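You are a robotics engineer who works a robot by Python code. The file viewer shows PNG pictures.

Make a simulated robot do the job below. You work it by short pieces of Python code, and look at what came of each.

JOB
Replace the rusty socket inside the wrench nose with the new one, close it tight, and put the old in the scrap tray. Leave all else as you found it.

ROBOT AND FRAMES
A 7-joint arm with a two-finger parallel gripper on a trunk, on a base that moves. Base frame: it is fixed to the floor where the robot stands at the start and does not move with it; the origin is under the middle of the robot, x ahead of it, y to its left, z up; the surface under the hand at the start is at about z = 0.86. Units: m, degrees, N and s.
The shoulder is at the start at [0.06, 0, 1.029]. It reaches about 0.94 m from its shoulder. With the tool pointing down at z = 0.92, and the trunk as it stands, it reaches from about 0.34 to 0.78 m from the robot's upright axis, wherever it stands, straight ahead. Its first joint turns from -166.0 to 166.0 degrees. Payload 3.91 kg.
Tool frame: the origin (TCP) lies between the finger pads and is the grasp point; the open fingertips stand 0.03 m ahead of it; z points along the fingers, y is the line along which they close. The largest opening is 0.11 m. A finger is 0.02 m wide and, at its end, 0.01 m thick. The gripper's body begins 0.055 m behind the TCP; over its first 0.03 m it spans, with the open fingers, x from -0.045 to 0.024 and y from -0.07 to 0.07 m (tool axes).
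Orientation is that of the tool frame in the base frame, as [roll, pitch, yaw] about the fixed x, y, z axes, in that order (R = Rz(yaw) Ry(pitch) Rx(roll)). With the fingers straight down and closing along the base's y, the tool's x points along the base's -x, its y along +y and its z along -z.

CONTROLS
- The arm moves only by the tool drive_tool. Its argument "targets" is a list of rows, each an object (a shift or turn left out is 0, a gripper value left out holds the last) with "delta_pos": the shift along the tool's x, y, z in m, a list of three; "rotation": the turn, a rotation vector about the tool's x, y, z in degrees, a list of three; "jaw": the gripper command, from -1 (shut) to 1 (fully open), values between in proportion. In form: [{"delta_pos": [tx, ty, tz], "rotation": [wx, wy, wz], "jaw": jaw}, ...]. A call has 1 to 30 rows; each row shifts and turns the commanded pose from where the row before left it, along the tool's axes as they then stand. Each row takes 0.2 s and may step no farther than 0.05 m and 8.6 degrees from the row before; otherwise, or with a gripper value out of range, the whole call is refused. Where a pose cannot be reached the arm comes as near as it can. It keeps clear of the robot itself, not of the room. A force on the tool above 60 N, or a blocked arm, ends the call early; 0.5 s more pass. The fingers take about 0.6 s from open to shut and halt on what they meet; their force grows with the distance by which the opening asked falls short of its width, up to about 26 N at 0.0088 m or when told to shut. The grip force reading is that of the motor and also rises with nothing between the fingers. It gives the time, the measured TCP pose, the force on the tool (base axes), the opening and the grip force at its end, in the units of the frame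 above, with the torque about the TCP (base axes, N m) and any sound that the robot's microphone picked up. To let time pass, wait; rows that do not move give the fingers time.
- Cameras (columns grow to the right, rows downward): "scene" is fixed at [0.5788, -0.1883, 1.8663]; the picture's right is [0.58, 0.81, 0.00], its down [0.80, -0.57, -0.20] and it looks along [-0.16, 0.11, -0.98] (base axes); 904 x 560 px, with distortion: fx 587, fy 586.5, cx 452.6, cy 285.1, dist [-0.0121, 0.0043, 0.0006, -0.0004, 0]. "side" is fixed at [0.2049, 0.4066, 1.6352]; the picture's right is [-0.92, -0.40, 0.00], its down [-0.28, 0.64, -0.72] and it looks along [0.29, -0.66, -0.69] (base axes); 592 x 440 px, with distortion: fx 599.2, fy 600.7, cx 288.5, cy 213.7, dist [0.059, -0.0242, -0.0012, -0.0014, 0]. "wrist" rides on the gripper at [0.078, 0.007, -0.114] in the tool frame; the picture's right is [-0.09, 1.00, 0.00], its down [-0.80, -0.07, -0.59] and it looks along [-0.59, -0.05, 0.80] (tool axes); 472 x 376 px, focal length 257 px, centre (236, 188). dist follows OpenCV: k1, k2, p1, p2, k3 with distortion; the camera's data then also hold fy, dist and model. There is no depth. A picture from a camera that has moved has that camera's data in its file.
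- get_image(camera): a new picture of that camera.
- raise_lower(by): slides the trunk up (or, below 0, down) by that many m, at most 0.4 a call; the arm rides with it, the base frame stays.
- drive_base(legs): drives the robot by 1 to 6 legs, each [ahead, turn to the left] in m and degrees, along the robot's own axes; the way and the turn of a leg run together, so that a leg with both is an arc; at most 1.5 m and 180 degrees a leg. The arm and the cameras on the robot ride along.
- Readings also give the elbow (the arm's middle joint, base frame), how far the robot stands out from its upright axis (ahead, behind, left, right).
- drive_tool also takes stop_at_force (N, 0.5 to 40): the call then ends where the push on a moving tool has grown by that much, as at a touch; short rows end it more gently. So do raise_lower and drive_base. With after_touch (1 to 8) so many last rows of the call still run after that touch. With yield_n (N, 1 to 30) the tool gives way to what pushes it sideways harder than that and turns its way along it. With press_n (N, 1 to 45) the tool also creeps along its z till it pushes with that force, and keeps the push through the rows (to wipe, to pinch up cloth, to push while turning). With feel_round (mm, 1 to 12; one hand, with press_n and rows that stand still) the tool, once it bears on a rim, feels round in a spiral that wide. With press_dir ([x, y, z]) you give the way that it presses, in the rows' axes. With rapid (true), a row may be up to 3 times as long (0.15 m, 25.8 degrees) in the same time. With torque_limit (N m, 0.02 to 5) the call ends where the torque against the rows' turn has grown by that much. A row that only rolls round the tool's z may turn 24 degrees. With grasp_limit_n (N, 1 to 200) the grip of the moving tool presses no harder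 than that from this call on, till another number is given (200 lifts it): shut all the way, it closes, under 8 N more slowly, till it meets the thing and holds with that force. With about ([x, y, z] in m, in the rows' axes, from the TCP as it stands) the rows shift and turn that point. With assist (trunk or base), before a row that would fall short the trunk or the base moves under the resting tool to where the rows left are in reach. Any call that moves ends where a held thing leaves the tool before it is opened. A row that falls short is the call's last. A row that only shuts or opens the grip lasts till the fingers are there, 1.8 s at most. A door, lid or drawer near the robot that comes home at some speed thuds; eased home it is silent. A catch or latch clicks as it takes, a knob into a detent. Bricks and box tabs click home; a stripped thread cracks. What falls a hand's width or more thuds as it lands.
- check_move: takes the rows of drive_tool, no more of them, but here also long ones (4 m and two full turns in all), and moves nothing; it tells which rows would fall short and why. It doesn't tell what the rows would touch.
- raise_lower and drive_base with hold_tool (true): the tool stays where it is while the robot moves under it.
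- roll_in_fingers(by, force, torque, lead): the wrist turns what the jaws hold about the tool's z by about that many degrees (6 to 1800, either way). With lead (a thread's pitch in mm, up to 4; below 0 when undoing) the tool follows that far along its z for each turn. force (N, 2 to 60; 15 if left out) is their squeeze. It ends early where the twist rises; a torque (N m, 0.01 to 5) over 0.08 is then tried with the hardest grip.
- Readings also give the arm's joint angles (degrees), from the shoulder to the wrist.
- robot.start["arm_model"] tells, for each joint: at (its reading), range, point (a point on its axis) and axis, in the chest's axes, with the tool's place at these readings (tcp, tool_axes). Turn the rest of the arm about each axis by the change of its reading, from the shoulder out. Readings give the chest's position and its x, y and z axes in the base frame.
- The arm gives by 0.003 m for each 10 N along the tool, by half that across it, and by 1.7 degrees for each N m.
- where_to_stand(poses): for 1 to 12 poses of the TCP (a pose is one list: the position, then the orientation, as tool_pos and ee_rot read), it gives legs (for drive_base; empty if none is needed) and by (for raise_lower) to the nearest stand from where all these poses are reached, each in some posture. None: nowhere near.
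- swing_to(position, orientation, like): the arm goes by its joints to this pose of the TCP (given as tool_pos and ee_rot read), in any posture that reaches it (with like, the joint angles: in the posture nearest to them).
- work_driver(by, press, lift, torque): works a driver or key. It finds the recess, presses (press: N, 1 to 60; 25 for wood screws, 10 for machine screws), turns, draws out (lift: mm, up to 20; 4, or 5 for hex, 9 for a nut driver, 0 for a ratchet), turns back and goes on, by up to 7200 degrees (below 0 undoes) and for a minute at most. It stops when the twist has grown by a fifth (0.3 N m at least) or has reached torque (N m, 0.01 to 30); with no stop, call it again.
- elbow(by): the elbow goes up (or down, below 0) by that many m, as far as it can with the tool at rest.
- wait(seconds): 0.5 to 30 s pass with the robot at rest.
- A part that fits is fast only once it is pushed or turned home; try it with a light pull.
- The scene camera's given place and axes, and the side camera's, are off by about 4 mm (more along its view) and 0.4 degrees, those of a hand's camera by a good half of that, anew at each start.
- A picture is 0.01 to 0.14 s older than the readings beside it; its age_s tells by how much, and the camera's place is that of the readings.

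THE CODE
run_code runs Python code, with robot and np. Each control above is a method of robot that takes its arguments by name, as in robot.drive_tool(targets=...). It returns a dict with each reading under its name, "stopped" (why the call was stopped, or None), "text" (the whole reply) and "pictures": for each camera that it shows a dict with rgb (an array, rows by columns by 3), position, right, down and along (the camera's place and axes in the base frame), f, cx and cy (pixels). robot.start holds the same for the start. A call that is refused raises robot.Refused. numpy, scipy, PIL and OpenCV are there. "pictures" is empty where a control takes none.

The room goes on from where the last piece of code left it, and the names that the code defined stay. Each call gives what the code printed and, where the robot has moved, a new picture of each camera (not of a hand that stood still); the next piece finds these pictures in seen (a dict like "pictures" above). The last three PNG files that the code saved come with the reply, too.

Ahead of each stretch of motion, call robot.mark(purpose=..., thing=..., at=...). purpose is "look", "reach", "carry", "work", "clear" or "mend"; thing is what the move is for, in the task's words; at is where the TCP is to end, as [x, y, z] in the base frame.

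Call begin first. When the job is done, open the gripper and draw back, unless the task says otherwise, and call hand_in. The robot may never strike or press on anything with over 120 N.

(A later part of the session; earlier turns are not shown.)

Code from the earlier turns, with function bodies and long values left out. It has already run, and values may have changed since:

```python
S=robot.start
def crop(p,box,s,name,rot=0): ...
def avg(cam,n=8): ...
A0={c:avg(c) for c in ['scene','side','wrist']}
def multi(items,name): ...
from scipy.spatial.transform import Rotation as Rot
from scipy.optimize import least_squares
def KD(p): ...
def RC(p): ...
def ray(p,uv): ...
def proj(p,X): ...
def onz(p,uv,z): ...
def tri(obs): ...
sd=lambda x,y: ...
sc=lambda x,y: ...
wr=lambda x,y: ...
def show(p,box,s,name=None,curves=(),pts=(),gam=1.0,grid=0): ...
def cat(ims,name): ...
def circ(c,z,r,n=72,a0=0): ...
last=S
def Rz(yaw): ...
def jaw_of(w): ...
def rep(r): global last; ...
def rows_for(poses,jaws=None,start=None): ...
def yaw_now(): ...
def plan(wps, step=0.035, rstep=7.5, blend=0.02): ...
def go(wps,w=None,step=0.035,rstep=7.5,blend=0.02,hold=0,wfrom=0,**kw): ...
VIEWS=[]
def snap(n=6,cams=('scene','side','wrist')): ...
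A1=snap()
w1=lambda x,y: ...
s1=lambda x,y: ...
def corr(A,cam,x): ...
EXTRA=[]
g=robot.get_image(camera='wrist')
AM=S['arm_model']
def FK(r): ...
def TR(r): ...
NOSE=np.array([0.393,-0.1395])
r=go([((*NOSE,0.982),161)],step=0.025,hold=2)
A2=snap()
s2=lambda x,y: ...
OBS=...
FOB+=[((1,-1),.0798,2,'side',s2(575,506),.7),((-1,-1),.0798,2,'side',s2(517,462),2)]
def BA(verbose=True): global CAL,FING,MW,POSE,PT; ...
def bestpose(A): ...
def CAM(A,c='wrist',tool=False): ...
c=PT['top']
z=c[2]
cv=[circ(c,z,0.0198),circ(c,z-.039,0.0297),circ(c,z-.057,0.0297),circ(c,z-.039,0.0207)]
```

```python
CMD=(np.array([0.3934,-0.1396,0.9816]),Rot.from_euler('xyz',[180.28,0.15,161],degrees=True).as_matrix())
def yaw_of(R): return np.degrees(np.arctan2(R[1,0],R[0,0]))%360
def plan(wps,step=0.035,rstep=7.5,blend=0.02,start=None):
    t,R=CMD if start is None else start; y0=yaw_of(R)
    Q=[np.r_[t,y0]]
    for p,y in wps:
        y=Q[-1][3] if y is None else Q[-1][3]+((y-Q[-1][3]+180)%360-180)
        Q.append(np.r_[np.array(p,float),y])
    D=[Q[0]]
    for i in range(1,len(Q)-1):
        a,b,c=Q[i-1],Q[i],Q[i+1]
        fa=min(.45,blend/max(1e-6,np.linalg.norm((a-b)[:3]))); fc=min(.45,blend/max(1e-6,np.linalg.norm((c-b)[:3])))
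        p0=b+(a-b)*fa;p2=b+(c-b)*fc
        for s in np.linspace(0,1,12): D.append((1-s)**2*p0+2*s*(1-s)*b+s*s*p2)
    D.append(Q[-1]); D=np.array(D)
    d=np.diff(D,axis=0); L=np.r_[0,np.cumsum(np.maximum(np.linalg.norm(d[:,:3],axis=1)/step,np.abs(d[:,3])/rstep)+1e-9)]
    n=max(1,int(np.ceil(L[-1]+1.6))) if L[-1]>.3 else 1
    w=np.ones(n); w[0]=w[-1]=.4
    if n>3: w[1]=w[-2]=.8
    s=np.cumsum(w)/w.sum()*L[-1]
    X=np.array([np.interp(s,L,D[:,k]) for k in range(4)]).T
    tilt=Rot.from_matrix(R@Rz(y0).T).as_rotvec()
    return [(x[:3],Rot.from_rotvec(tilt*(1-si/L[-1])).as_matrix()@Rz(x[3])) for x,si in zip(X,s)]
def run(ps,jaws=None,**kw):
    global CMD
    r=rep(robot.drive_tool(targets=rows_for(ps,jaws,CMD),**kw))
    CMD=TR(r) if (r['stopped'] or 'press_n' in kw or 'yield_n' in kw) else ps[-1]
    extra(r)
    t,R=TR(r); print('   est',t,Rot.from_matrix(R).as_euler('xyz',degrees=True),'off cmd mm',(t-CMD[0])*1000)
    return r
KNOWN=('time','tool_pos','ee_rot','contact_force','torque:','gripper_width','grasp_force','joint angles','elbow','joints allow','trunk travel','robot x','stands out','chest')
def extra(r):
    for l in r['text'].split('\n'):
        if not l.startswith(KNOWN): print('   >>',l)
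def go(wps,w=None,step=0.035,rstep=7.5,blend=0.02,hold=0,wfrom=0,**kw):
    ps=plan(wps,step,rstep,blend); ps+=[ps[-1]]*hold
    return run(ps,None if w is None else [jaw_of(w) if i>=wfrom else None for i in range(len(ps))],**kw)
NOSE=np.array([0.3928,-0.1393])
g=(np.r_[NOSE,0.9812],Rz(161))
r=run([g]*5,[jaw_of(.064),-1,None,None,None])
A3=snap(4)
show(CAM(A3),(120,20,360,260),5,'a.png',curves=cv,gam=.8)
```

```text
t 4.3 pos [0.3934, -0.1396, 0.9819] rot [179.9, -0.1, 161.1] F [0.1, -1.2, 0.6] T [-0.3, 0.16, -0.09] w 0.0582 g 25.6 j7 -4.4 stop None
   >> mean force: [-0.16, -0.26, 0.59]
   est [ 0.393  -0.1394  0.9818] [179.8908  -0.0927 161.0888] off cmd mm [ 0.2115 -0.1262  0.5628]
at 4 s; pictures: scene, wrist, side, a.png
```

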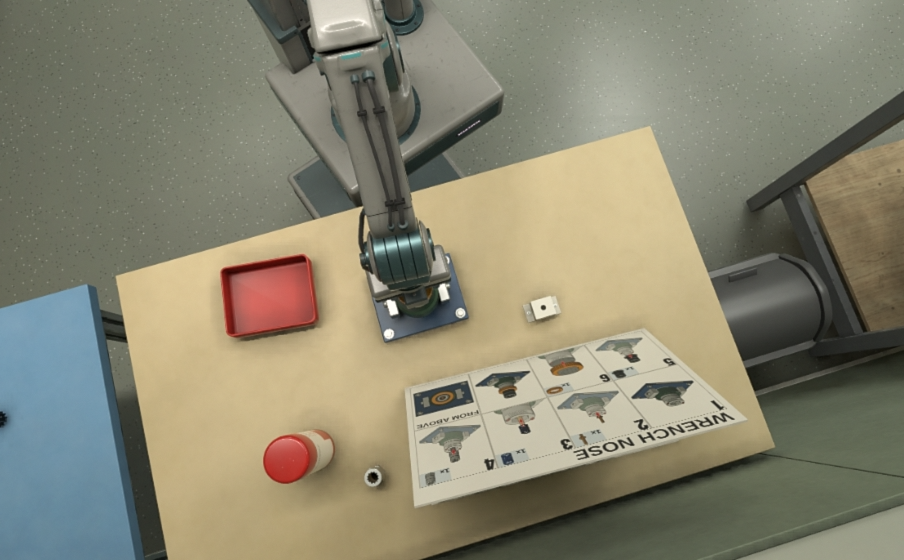

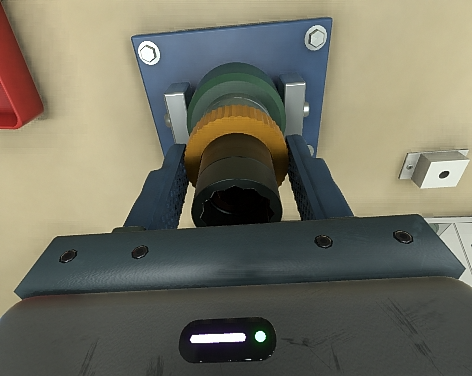

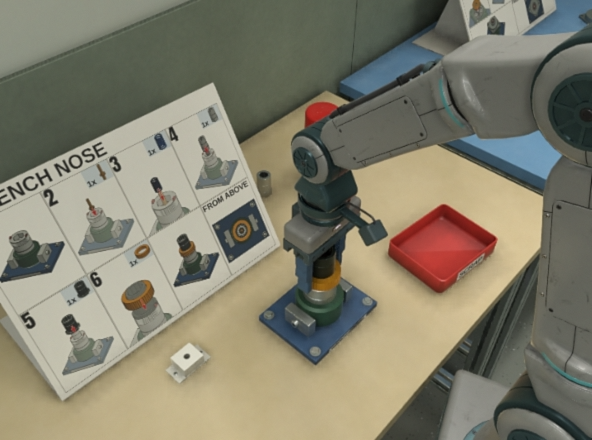

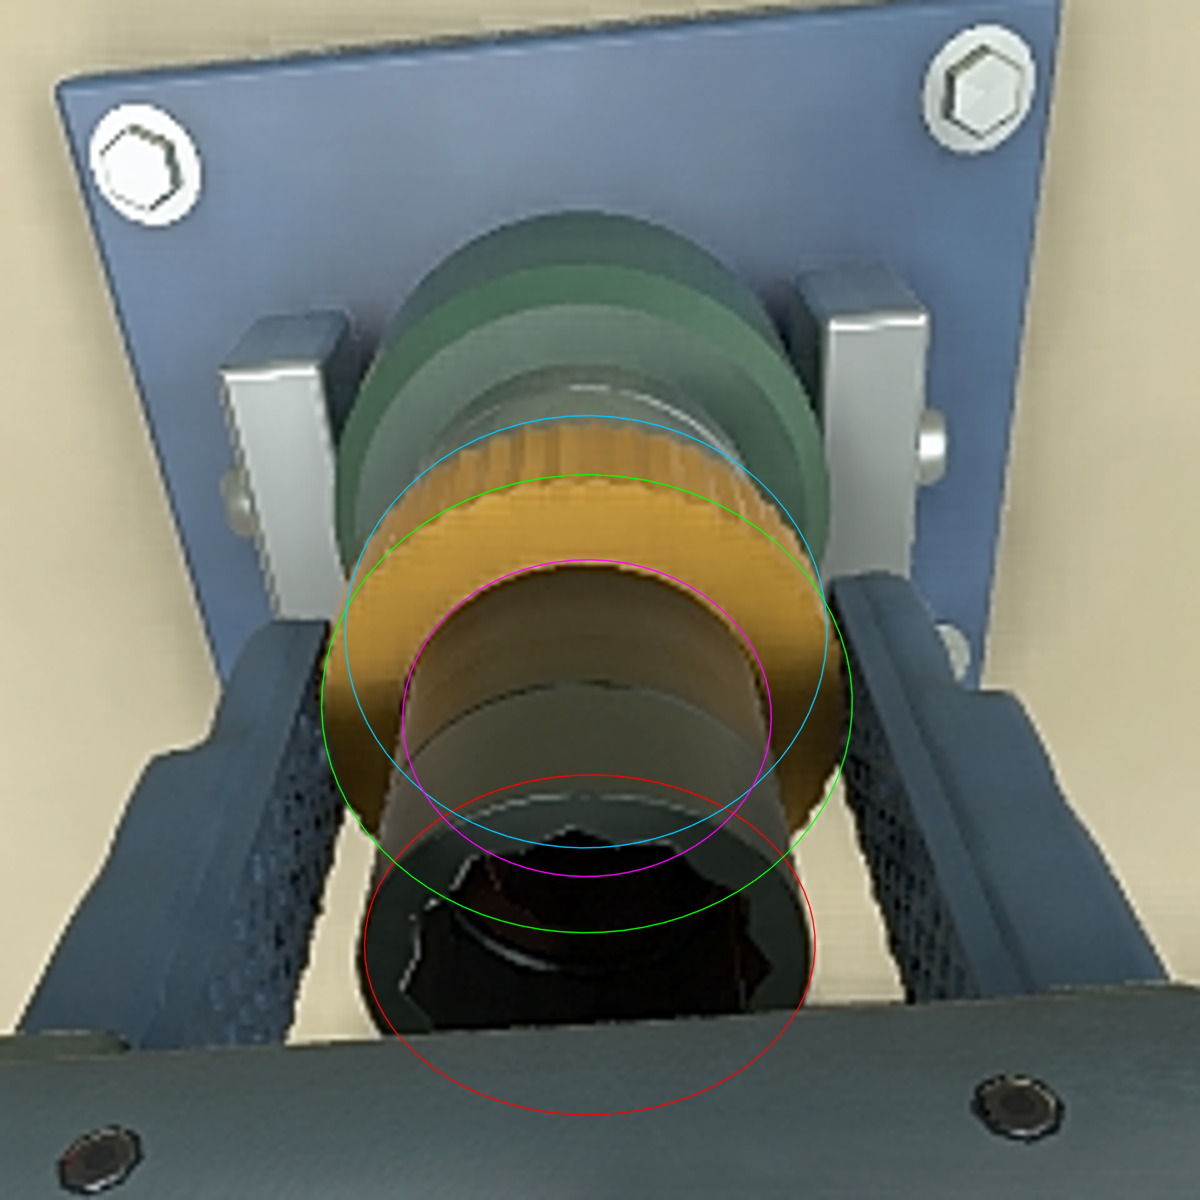

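```python
def twist(deg,lead=0.0,per=20,first=None,hold=0,jaw=None,pre=0,dxy=(0,0),**kw):
    # deg>0: anticlockwise from above (undo); lead m/turn
    t,R=CMD;steps=list(first or [])
    rem=abs(deg)-sum(steps);n=int(np.ceil(rem/per));steps+=[rem/n]*n
    a=np.sign(deg)*np.cumsum(steps)
    ps=[(t,R)]*pre+[(t+np.array([dxy[0]*x/deg,dxy[1]*x/deg,lead*x/360]),Rot.from_euler('z',x,degrees=True).as_matrix()@R) for x in a]
    ps+=[ps[-1]]*hold
    return run(ps,None if jaw is None else [jaw]*len(ps),**kw)
robot.mark(purpose='work',thing='ring nut of the wrench nose: unscrew',at=[0.3928,-0.1393,0.988])
r=twist(90,0.002,per=16,first=[4,8,12],hold=3,torque_limit=1.6)
A4=snap(4)
show(CAM(A4),(100,0,380,240),4.5,'a.png',curves=cv,gam=.8,pts=[PT[k] for k in PT])
```

```text
t 6.6 pos [0.3929, -0.1392, 0.9816] rot [179.9, 0.0, -108.7] F [-2.0, 5.4, 0.7] T [-0.1, -0.33, 0.0] w 0.0582 g 25.6 j7 -93.1 stop None
   >> mean force: [-1.28, 3.86, 0.4]
   est [ 0.3927 -0.1383  0.982 ] [ 179.873    -0.0005 -108.6868] off cmd mm [-0.0841  1.034   0.3483]
at 7 s; pictures: scene, wrist, side, a.png
```

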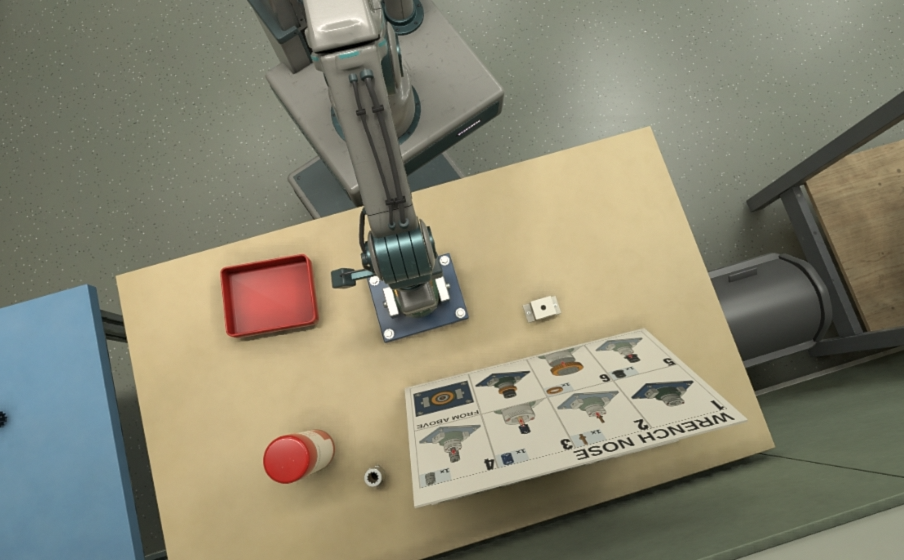

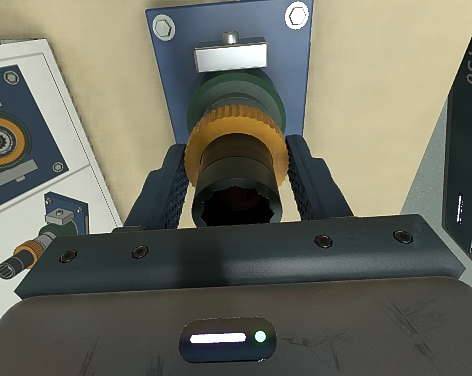

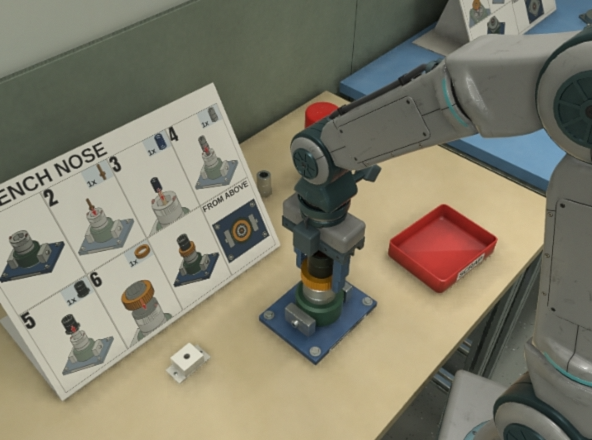

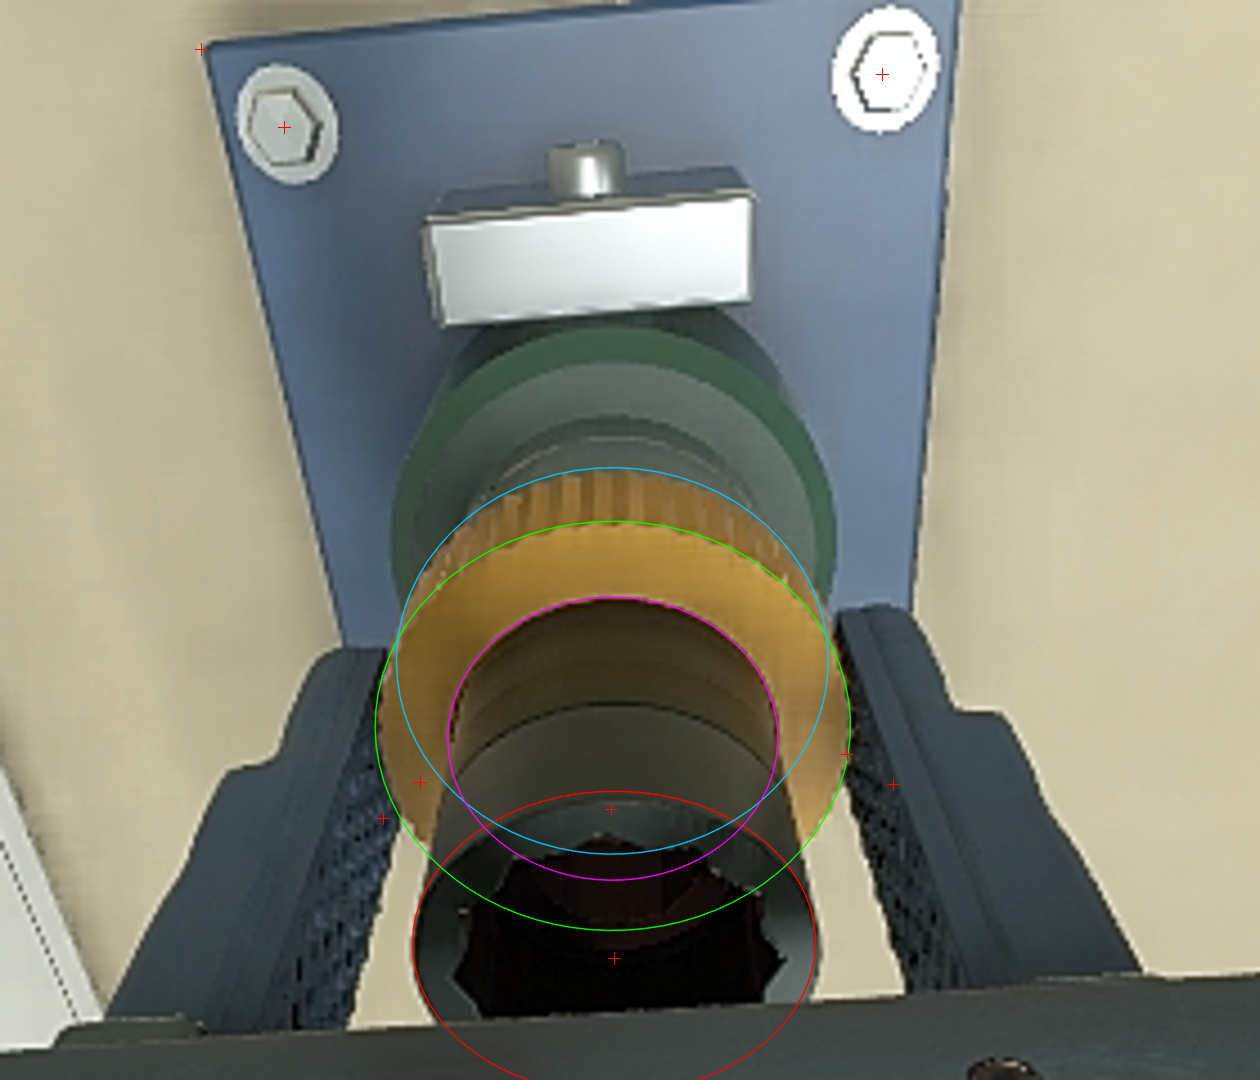

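```python
w4=lambda x,y:(100+x/4.5-.5,y/4.5-.5)
OBS+=[('b3',4,'wrist',w4(283,127),.4),('b4',4,'wrist',w4(890,72),.4),('c3',4,'wrist',w4(202,46),.5)]
r=rep(robot.roll_in_fingers(by=-1080,force=15,lead=-2)); extra(r)
CMD=TR(r);print(CMD[0])
A5=snap(4)
show(CAM(A5),(100,0,380,240),4.5,'a.png',curves=cv,gam=.8)
show(A5['side'],(260,190,400,350),7,'b.png',gam=.8)
```

```text
t 48.3 pos [0.3931, -0.1401, 0.9924] rot [179.5, 0.1, -109.0] F [-0.2, 0.1, -0.8] T [0.01, 0.03, 0.02] w 0.0585 g 15.2 j7 -94.1 stop it has come off its thread and is still held
   >> fingers rolled: -1080.0
   >> strokes: 7
   >> stopped: it has come off its thread and is still held
[ 0.3926 -0.1395  0.9929]
at 48 s; pictures: scene, wrist, side, a.png, b.png
```

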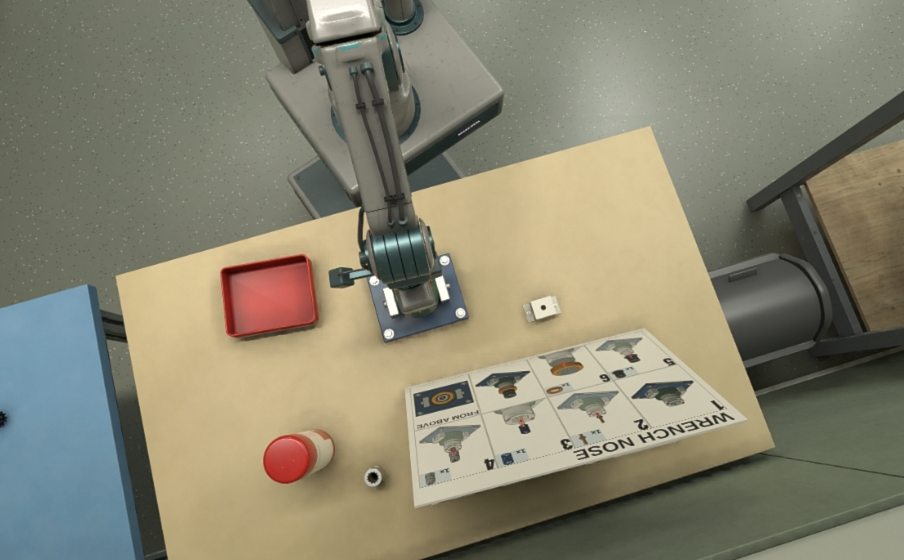

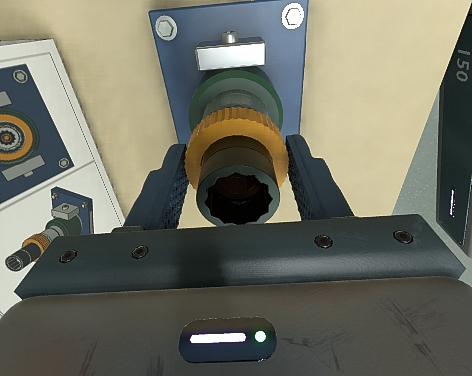

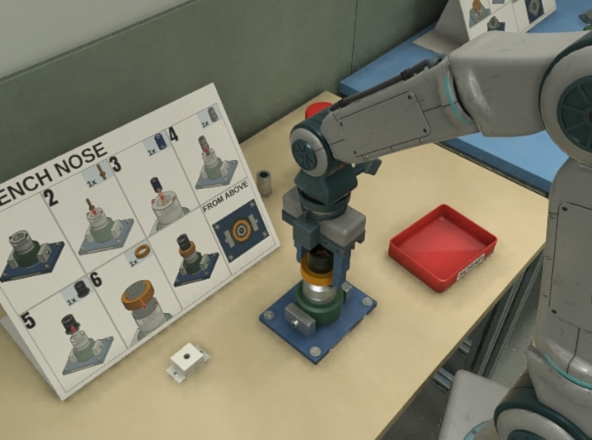

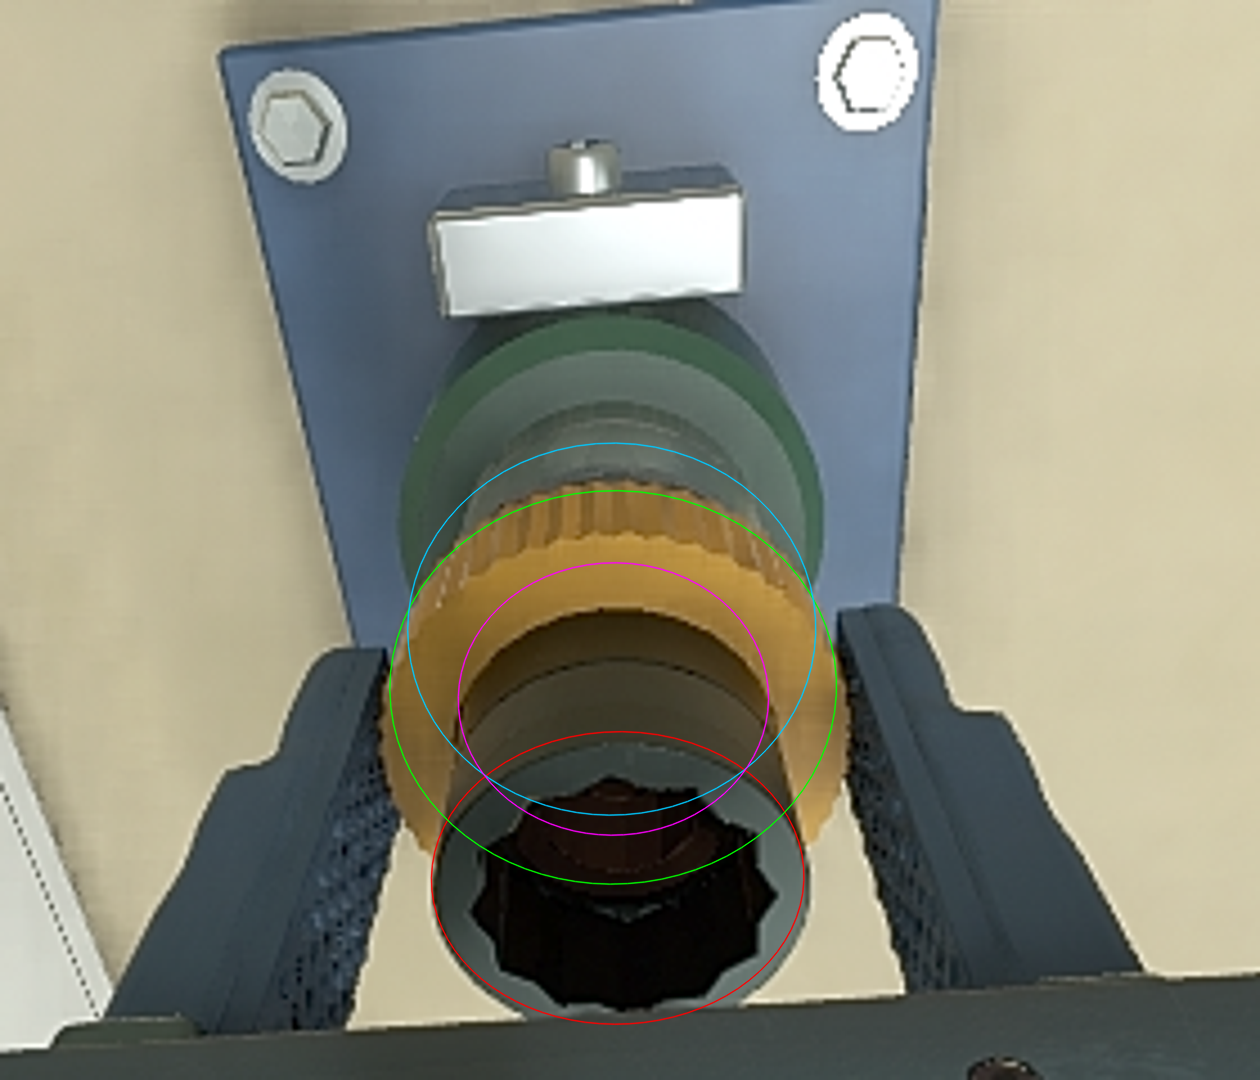

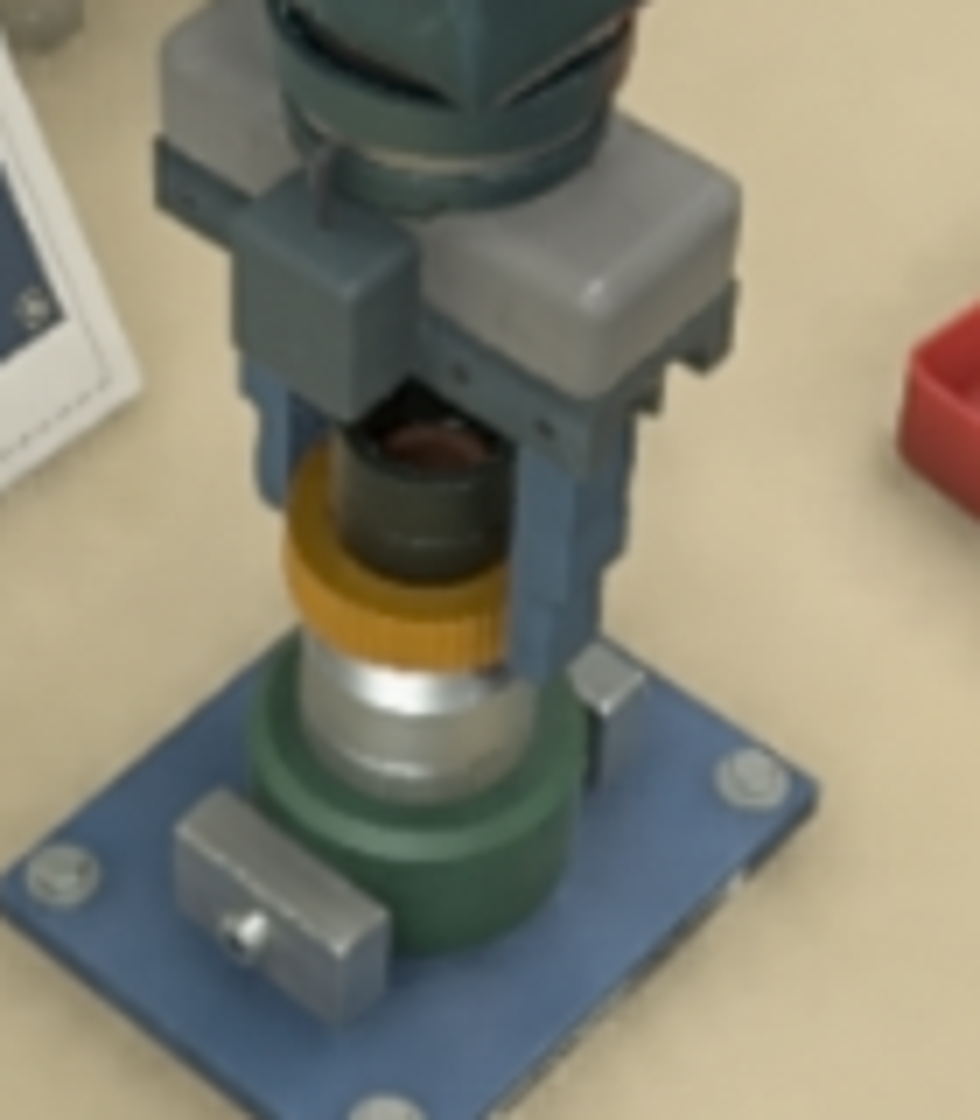

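```python
print(Rot.from_matrix(FK(last)[1]).as_euler('xyz',degrees=True))
OBS+=[('b3',5,'wrist',w4(294,128),.4),('b4',5,'wrist',w4(871,74),.4),('c3',5,'wrist',w4(217,50),.5)]
CMD=(CMD[0],Rot.from_euler('xyz',[179.8,0,251],degrees=True).as_matrix())
RING=np.array([0.44,0.10])
robot.mark(purpose='carry',thing='ring nut: set aside on the table',at=[*RING,0.89])
r=go([((0.3925,-0.1392,1.055),251)],step=0.015)
A6=snap(4)
show(CAM(A6),(150,20,330,200),6,'a.png',gam=.7)
show(A6['side'],(270,190,380,330),8,'b.png',gam=.7)
```

```text
[ 179.4066    0.0332 -108.9793]
t 49.9 pos [0.3936, -0.1408, 1.0546] rot [179.4, 0.1, -109.0] F [0.9, -0.1, 0.2] T [-0.01, 0.0, -0.03] w 0.0586 g 25.1 j7 -93.9 stop None
   est [ 0.3933 -0.14    1.0546] [ 179.3475    0.0513 -108.9457] off cmd mm [ 0.7691 -0.8096 -0.423 ]
at 50 s; pictures: scene, wrist, side, a.png, b.png
```

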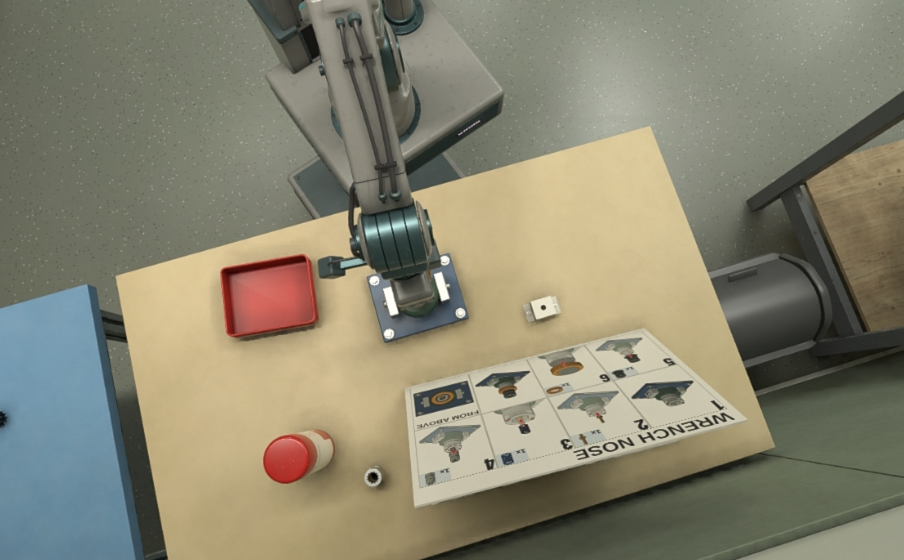

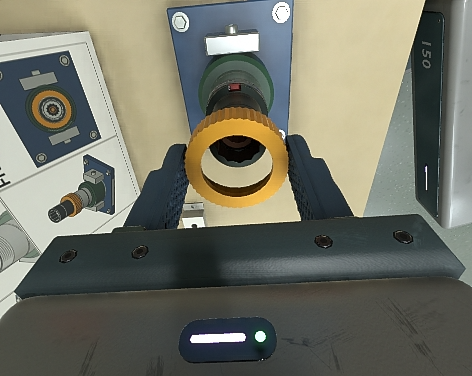

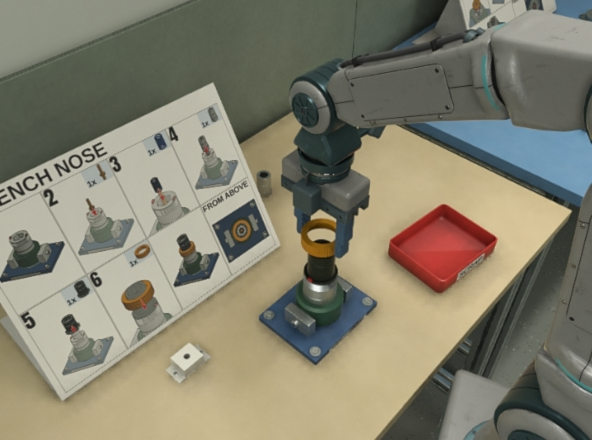

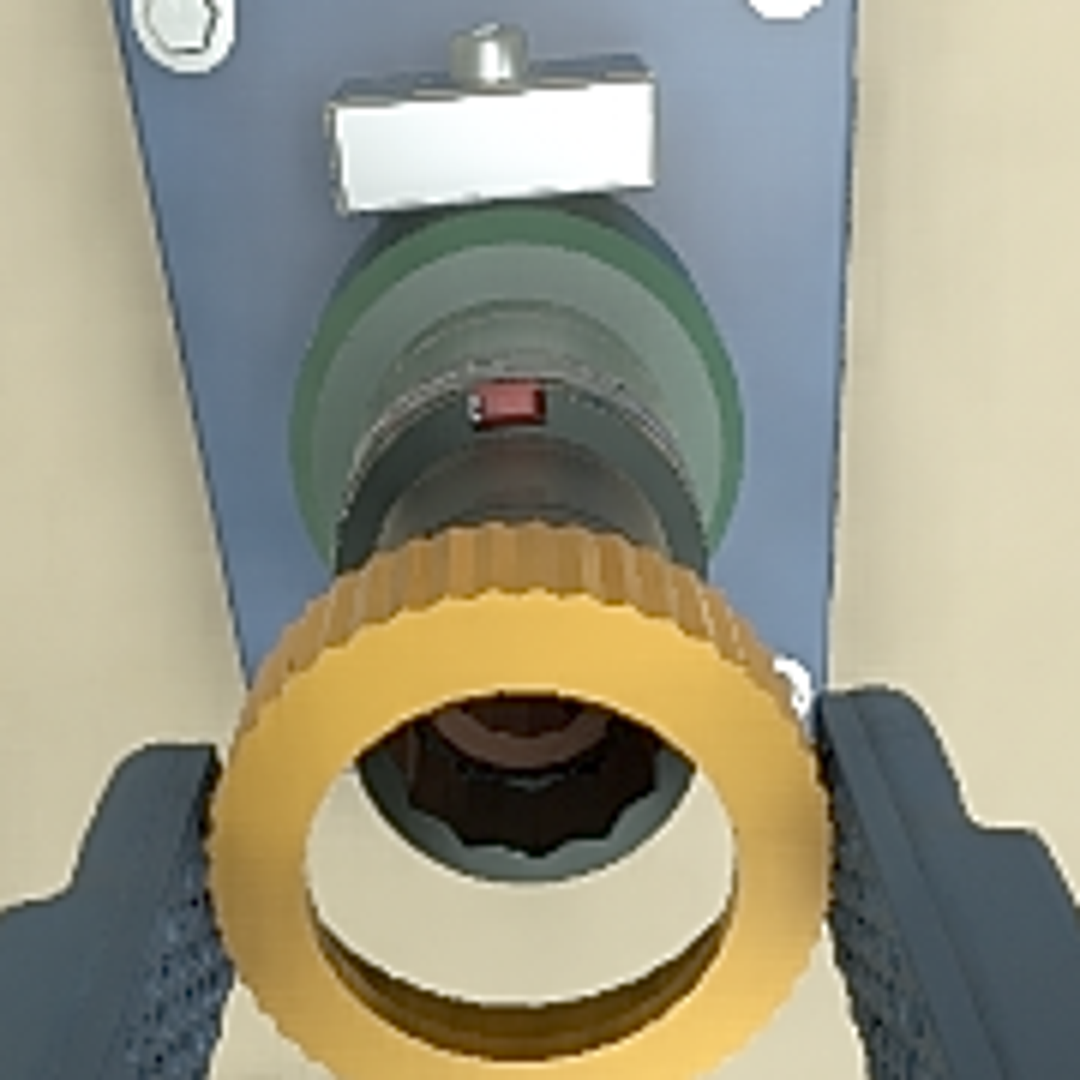

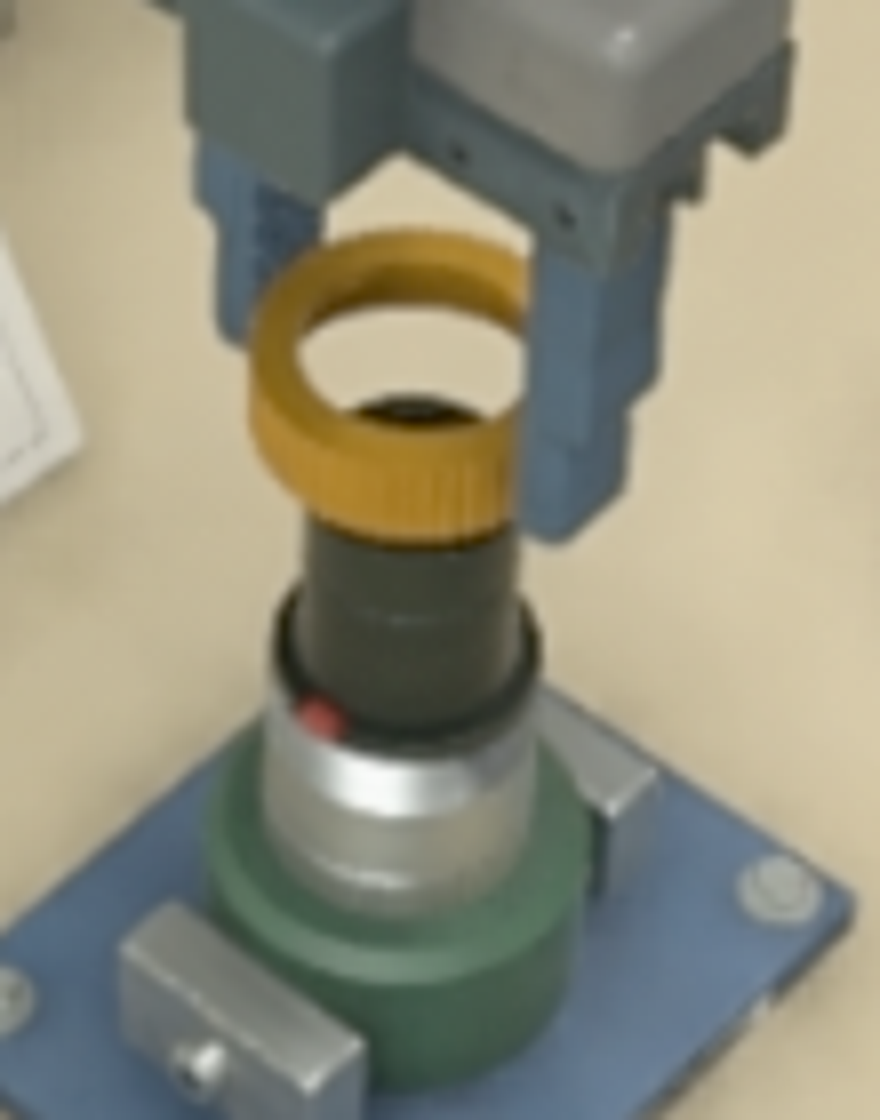

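```python
RING=np.array([0.455,0.135])
CMD=(TR(last)[0],Rot.from_euler('xyz',[179.45,0.05,251],degrees=True).as_matrix())
robot.mark(purpose='carry',thing='ring nut: set aside on the table',at=[*RING,0.89])
r=go([((0.41,-0.06,1.055),251),((*RING,0.96),251),((*RING,0.901),251)],step=0.04,blend=0.05)
def down(z,f=3,step=0.002,**kw):
    t,R=CMD;n=int(np.ceil((t[2]-z)/step))
    return run([(np.r_[t[:2],zz],R) for zz in np.linspace(t[2],z,n+1)[1:]],stop_at_force=f,**kw)
r=down(0.883,3)
A7=snap(4)
show(CAM(A7),(150,80,330,240),6,'a.png',gam=.7)
```

```text
t 52.6 pos [0.4537, 0.1348, 0.9018] rot [-179.9, 0.0, -109.0] F [0.3, 0.7, -0.3] T [0.01, 0.0, 0.01] w 0.0586 g 25.3 j7 -44.2 stop None
   est [0.4538 0.1354 0.9015] [-179.9391    0.0711 -108.9616] off cmd mm [-1.1705  0.4096  0.4822]
t 54.8 pos [0.4546, 0.1357, 0.8904] rot [-179.9, 0.0, -109.0] F [-0.3, -0.4, 0.1] T [-0.01, 0.0, -0.03] w 0.0586 g 25.3 j7 -43.7 stop stopped in row 9: the force on the tool changed by as much as was asked; the commanded pose now lies on the row's line, as far along as the tool got
   >> stopped in row 9: the force on the tool changed by as much as was asked; the commanded pose now lies on the row's line, as far along as the tool got
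   est [0.4543 0.1359 0.8904] [-179.9682    0.0539 -108.9433] off cmd mm [0. 0. 0.]
at 55 s; pictures: scene, wrist, side, a.png
```

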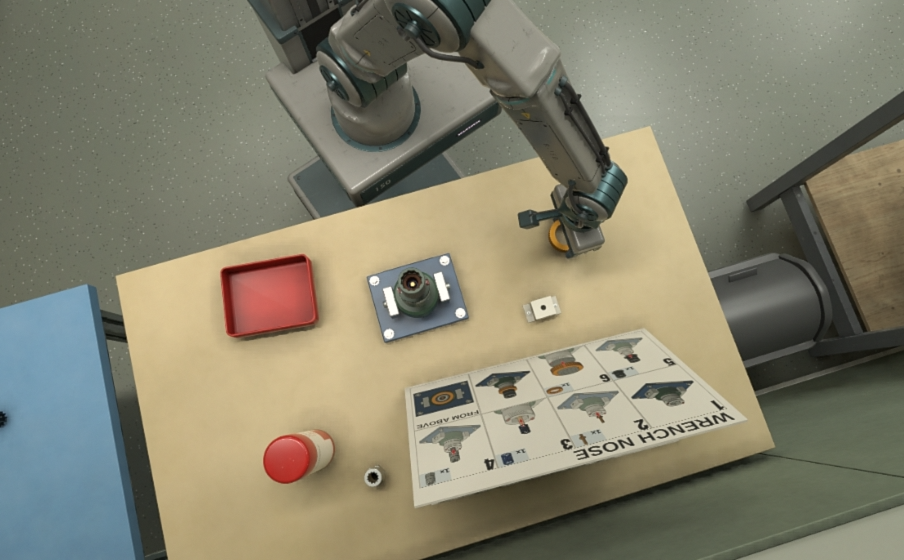

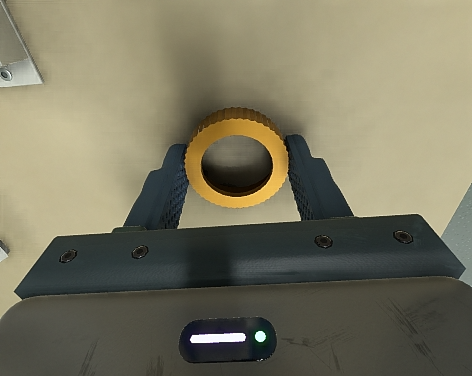

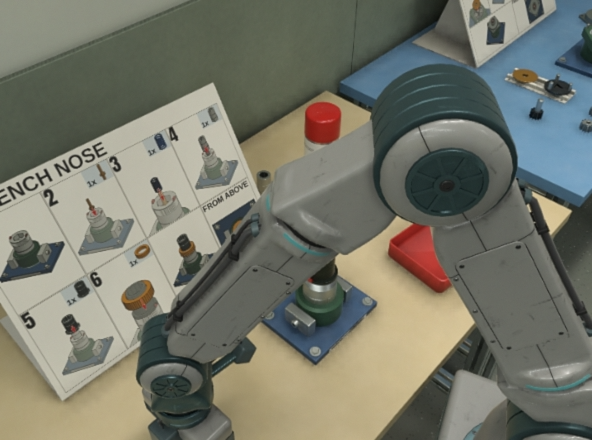

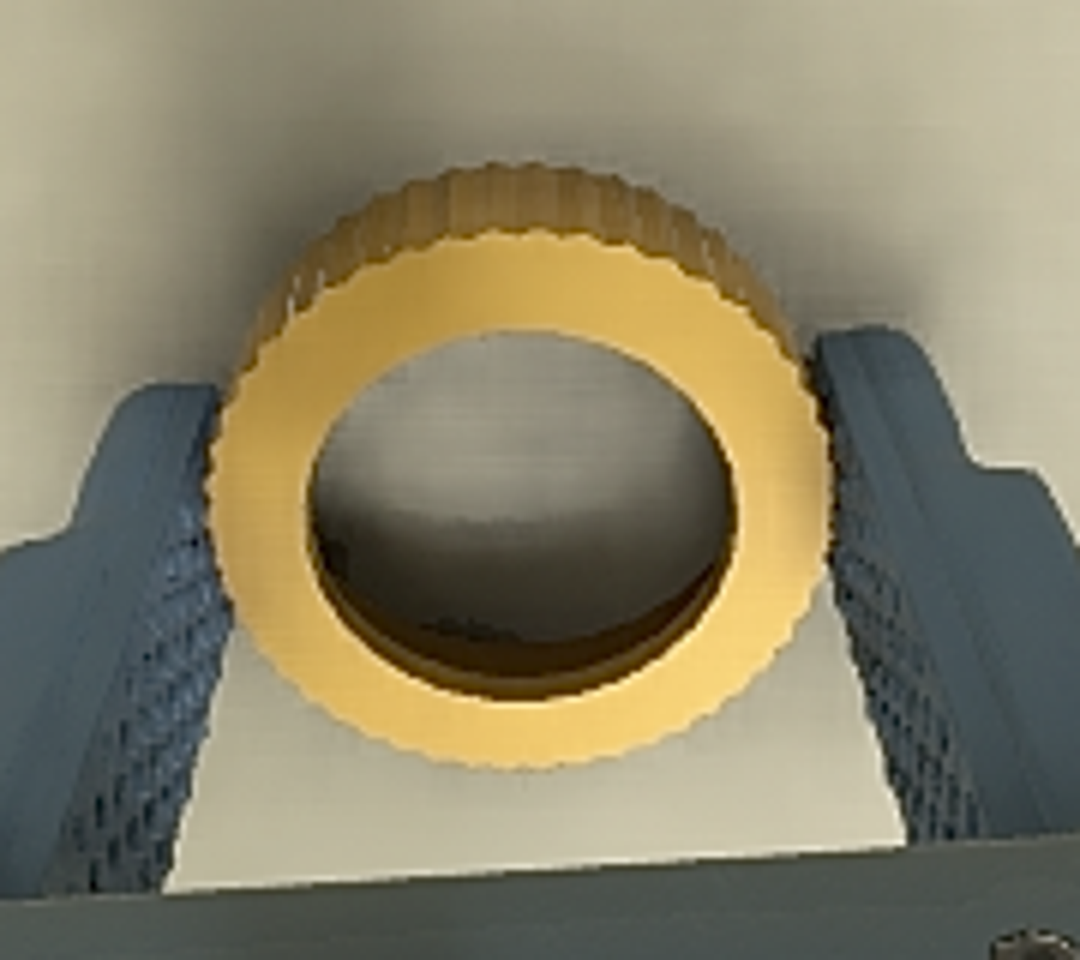

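```python
CMD=(np.r_[RING,0.8903],Rz(251))
robot.mark(purpose='clear',thing='ring nut',at=[*RING,0.93])
g=(np.r_[RING,0.8893],Rz(251))
r=run([g,g],[None,jaw_of(.074)])
A8=snap(4)
robot.mark(purpose='reach',thing='black outer socket of the wrench nose',at=[0.3925,-0.1392,1.005])
NOSE=np.array([0.3925,-0.1392])
r=go([((*RING,0.97),251),((0.41,-0.07,1.06),251),((*NOSE,1.06),251),((*NOSE,1.02),251)],step=0.04,blend=0.035,hold=1)
A9=snap(4)
cat([show(CAM(A7),(170,90,310,230),5,gam=.7),show(CAM(A8),(170,90,310,230),5,gam=.7)],'a.png')
cv=[circ(NOSE,1.009,0.0198),circ(NOSE,0.965,0.0245),circ(NOSE,0.965,0.0198)]
show(CAM(A9),(150,50,330,230),6,'b.png',gam=.7,curves=cv)
show(A8['scene'],(380,255,450,325),12,'c.png',gam=.6)
```

```text
t 55.5 pos [0.4547, 0.1359, 0.8904] rot [-179.9, 0.0, -109.0] F [-1.6, 0.9, 2.5] T [0.05, 0.06, -0.01] w 0.0743 g 0.8 j7 -43.6 stop None
   est [0.4542 0.1361 0.8901] [-179.9975    0.0124 -108.9861] off cmd mm [-0.8461  1.0501  0.7863]
t 58.4 pos [0.3907, -0.1402, 1.0194] rot [180.0, 0.0, -109.0] F [0.2, -0.2, -0.1] T [0.03, 0.0, 0.02] w 0.0741 g 0.1 j7 -94.2 stop None
   est [ 0.3914 -0.1398  1.0201] [-179.9906    0.0523 -108.9842] off cmd mm [-1.1238 -0.5933  0.0678]
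at 58 s; pictures: scene, wrist, side, a.png, b.png, c.png
```

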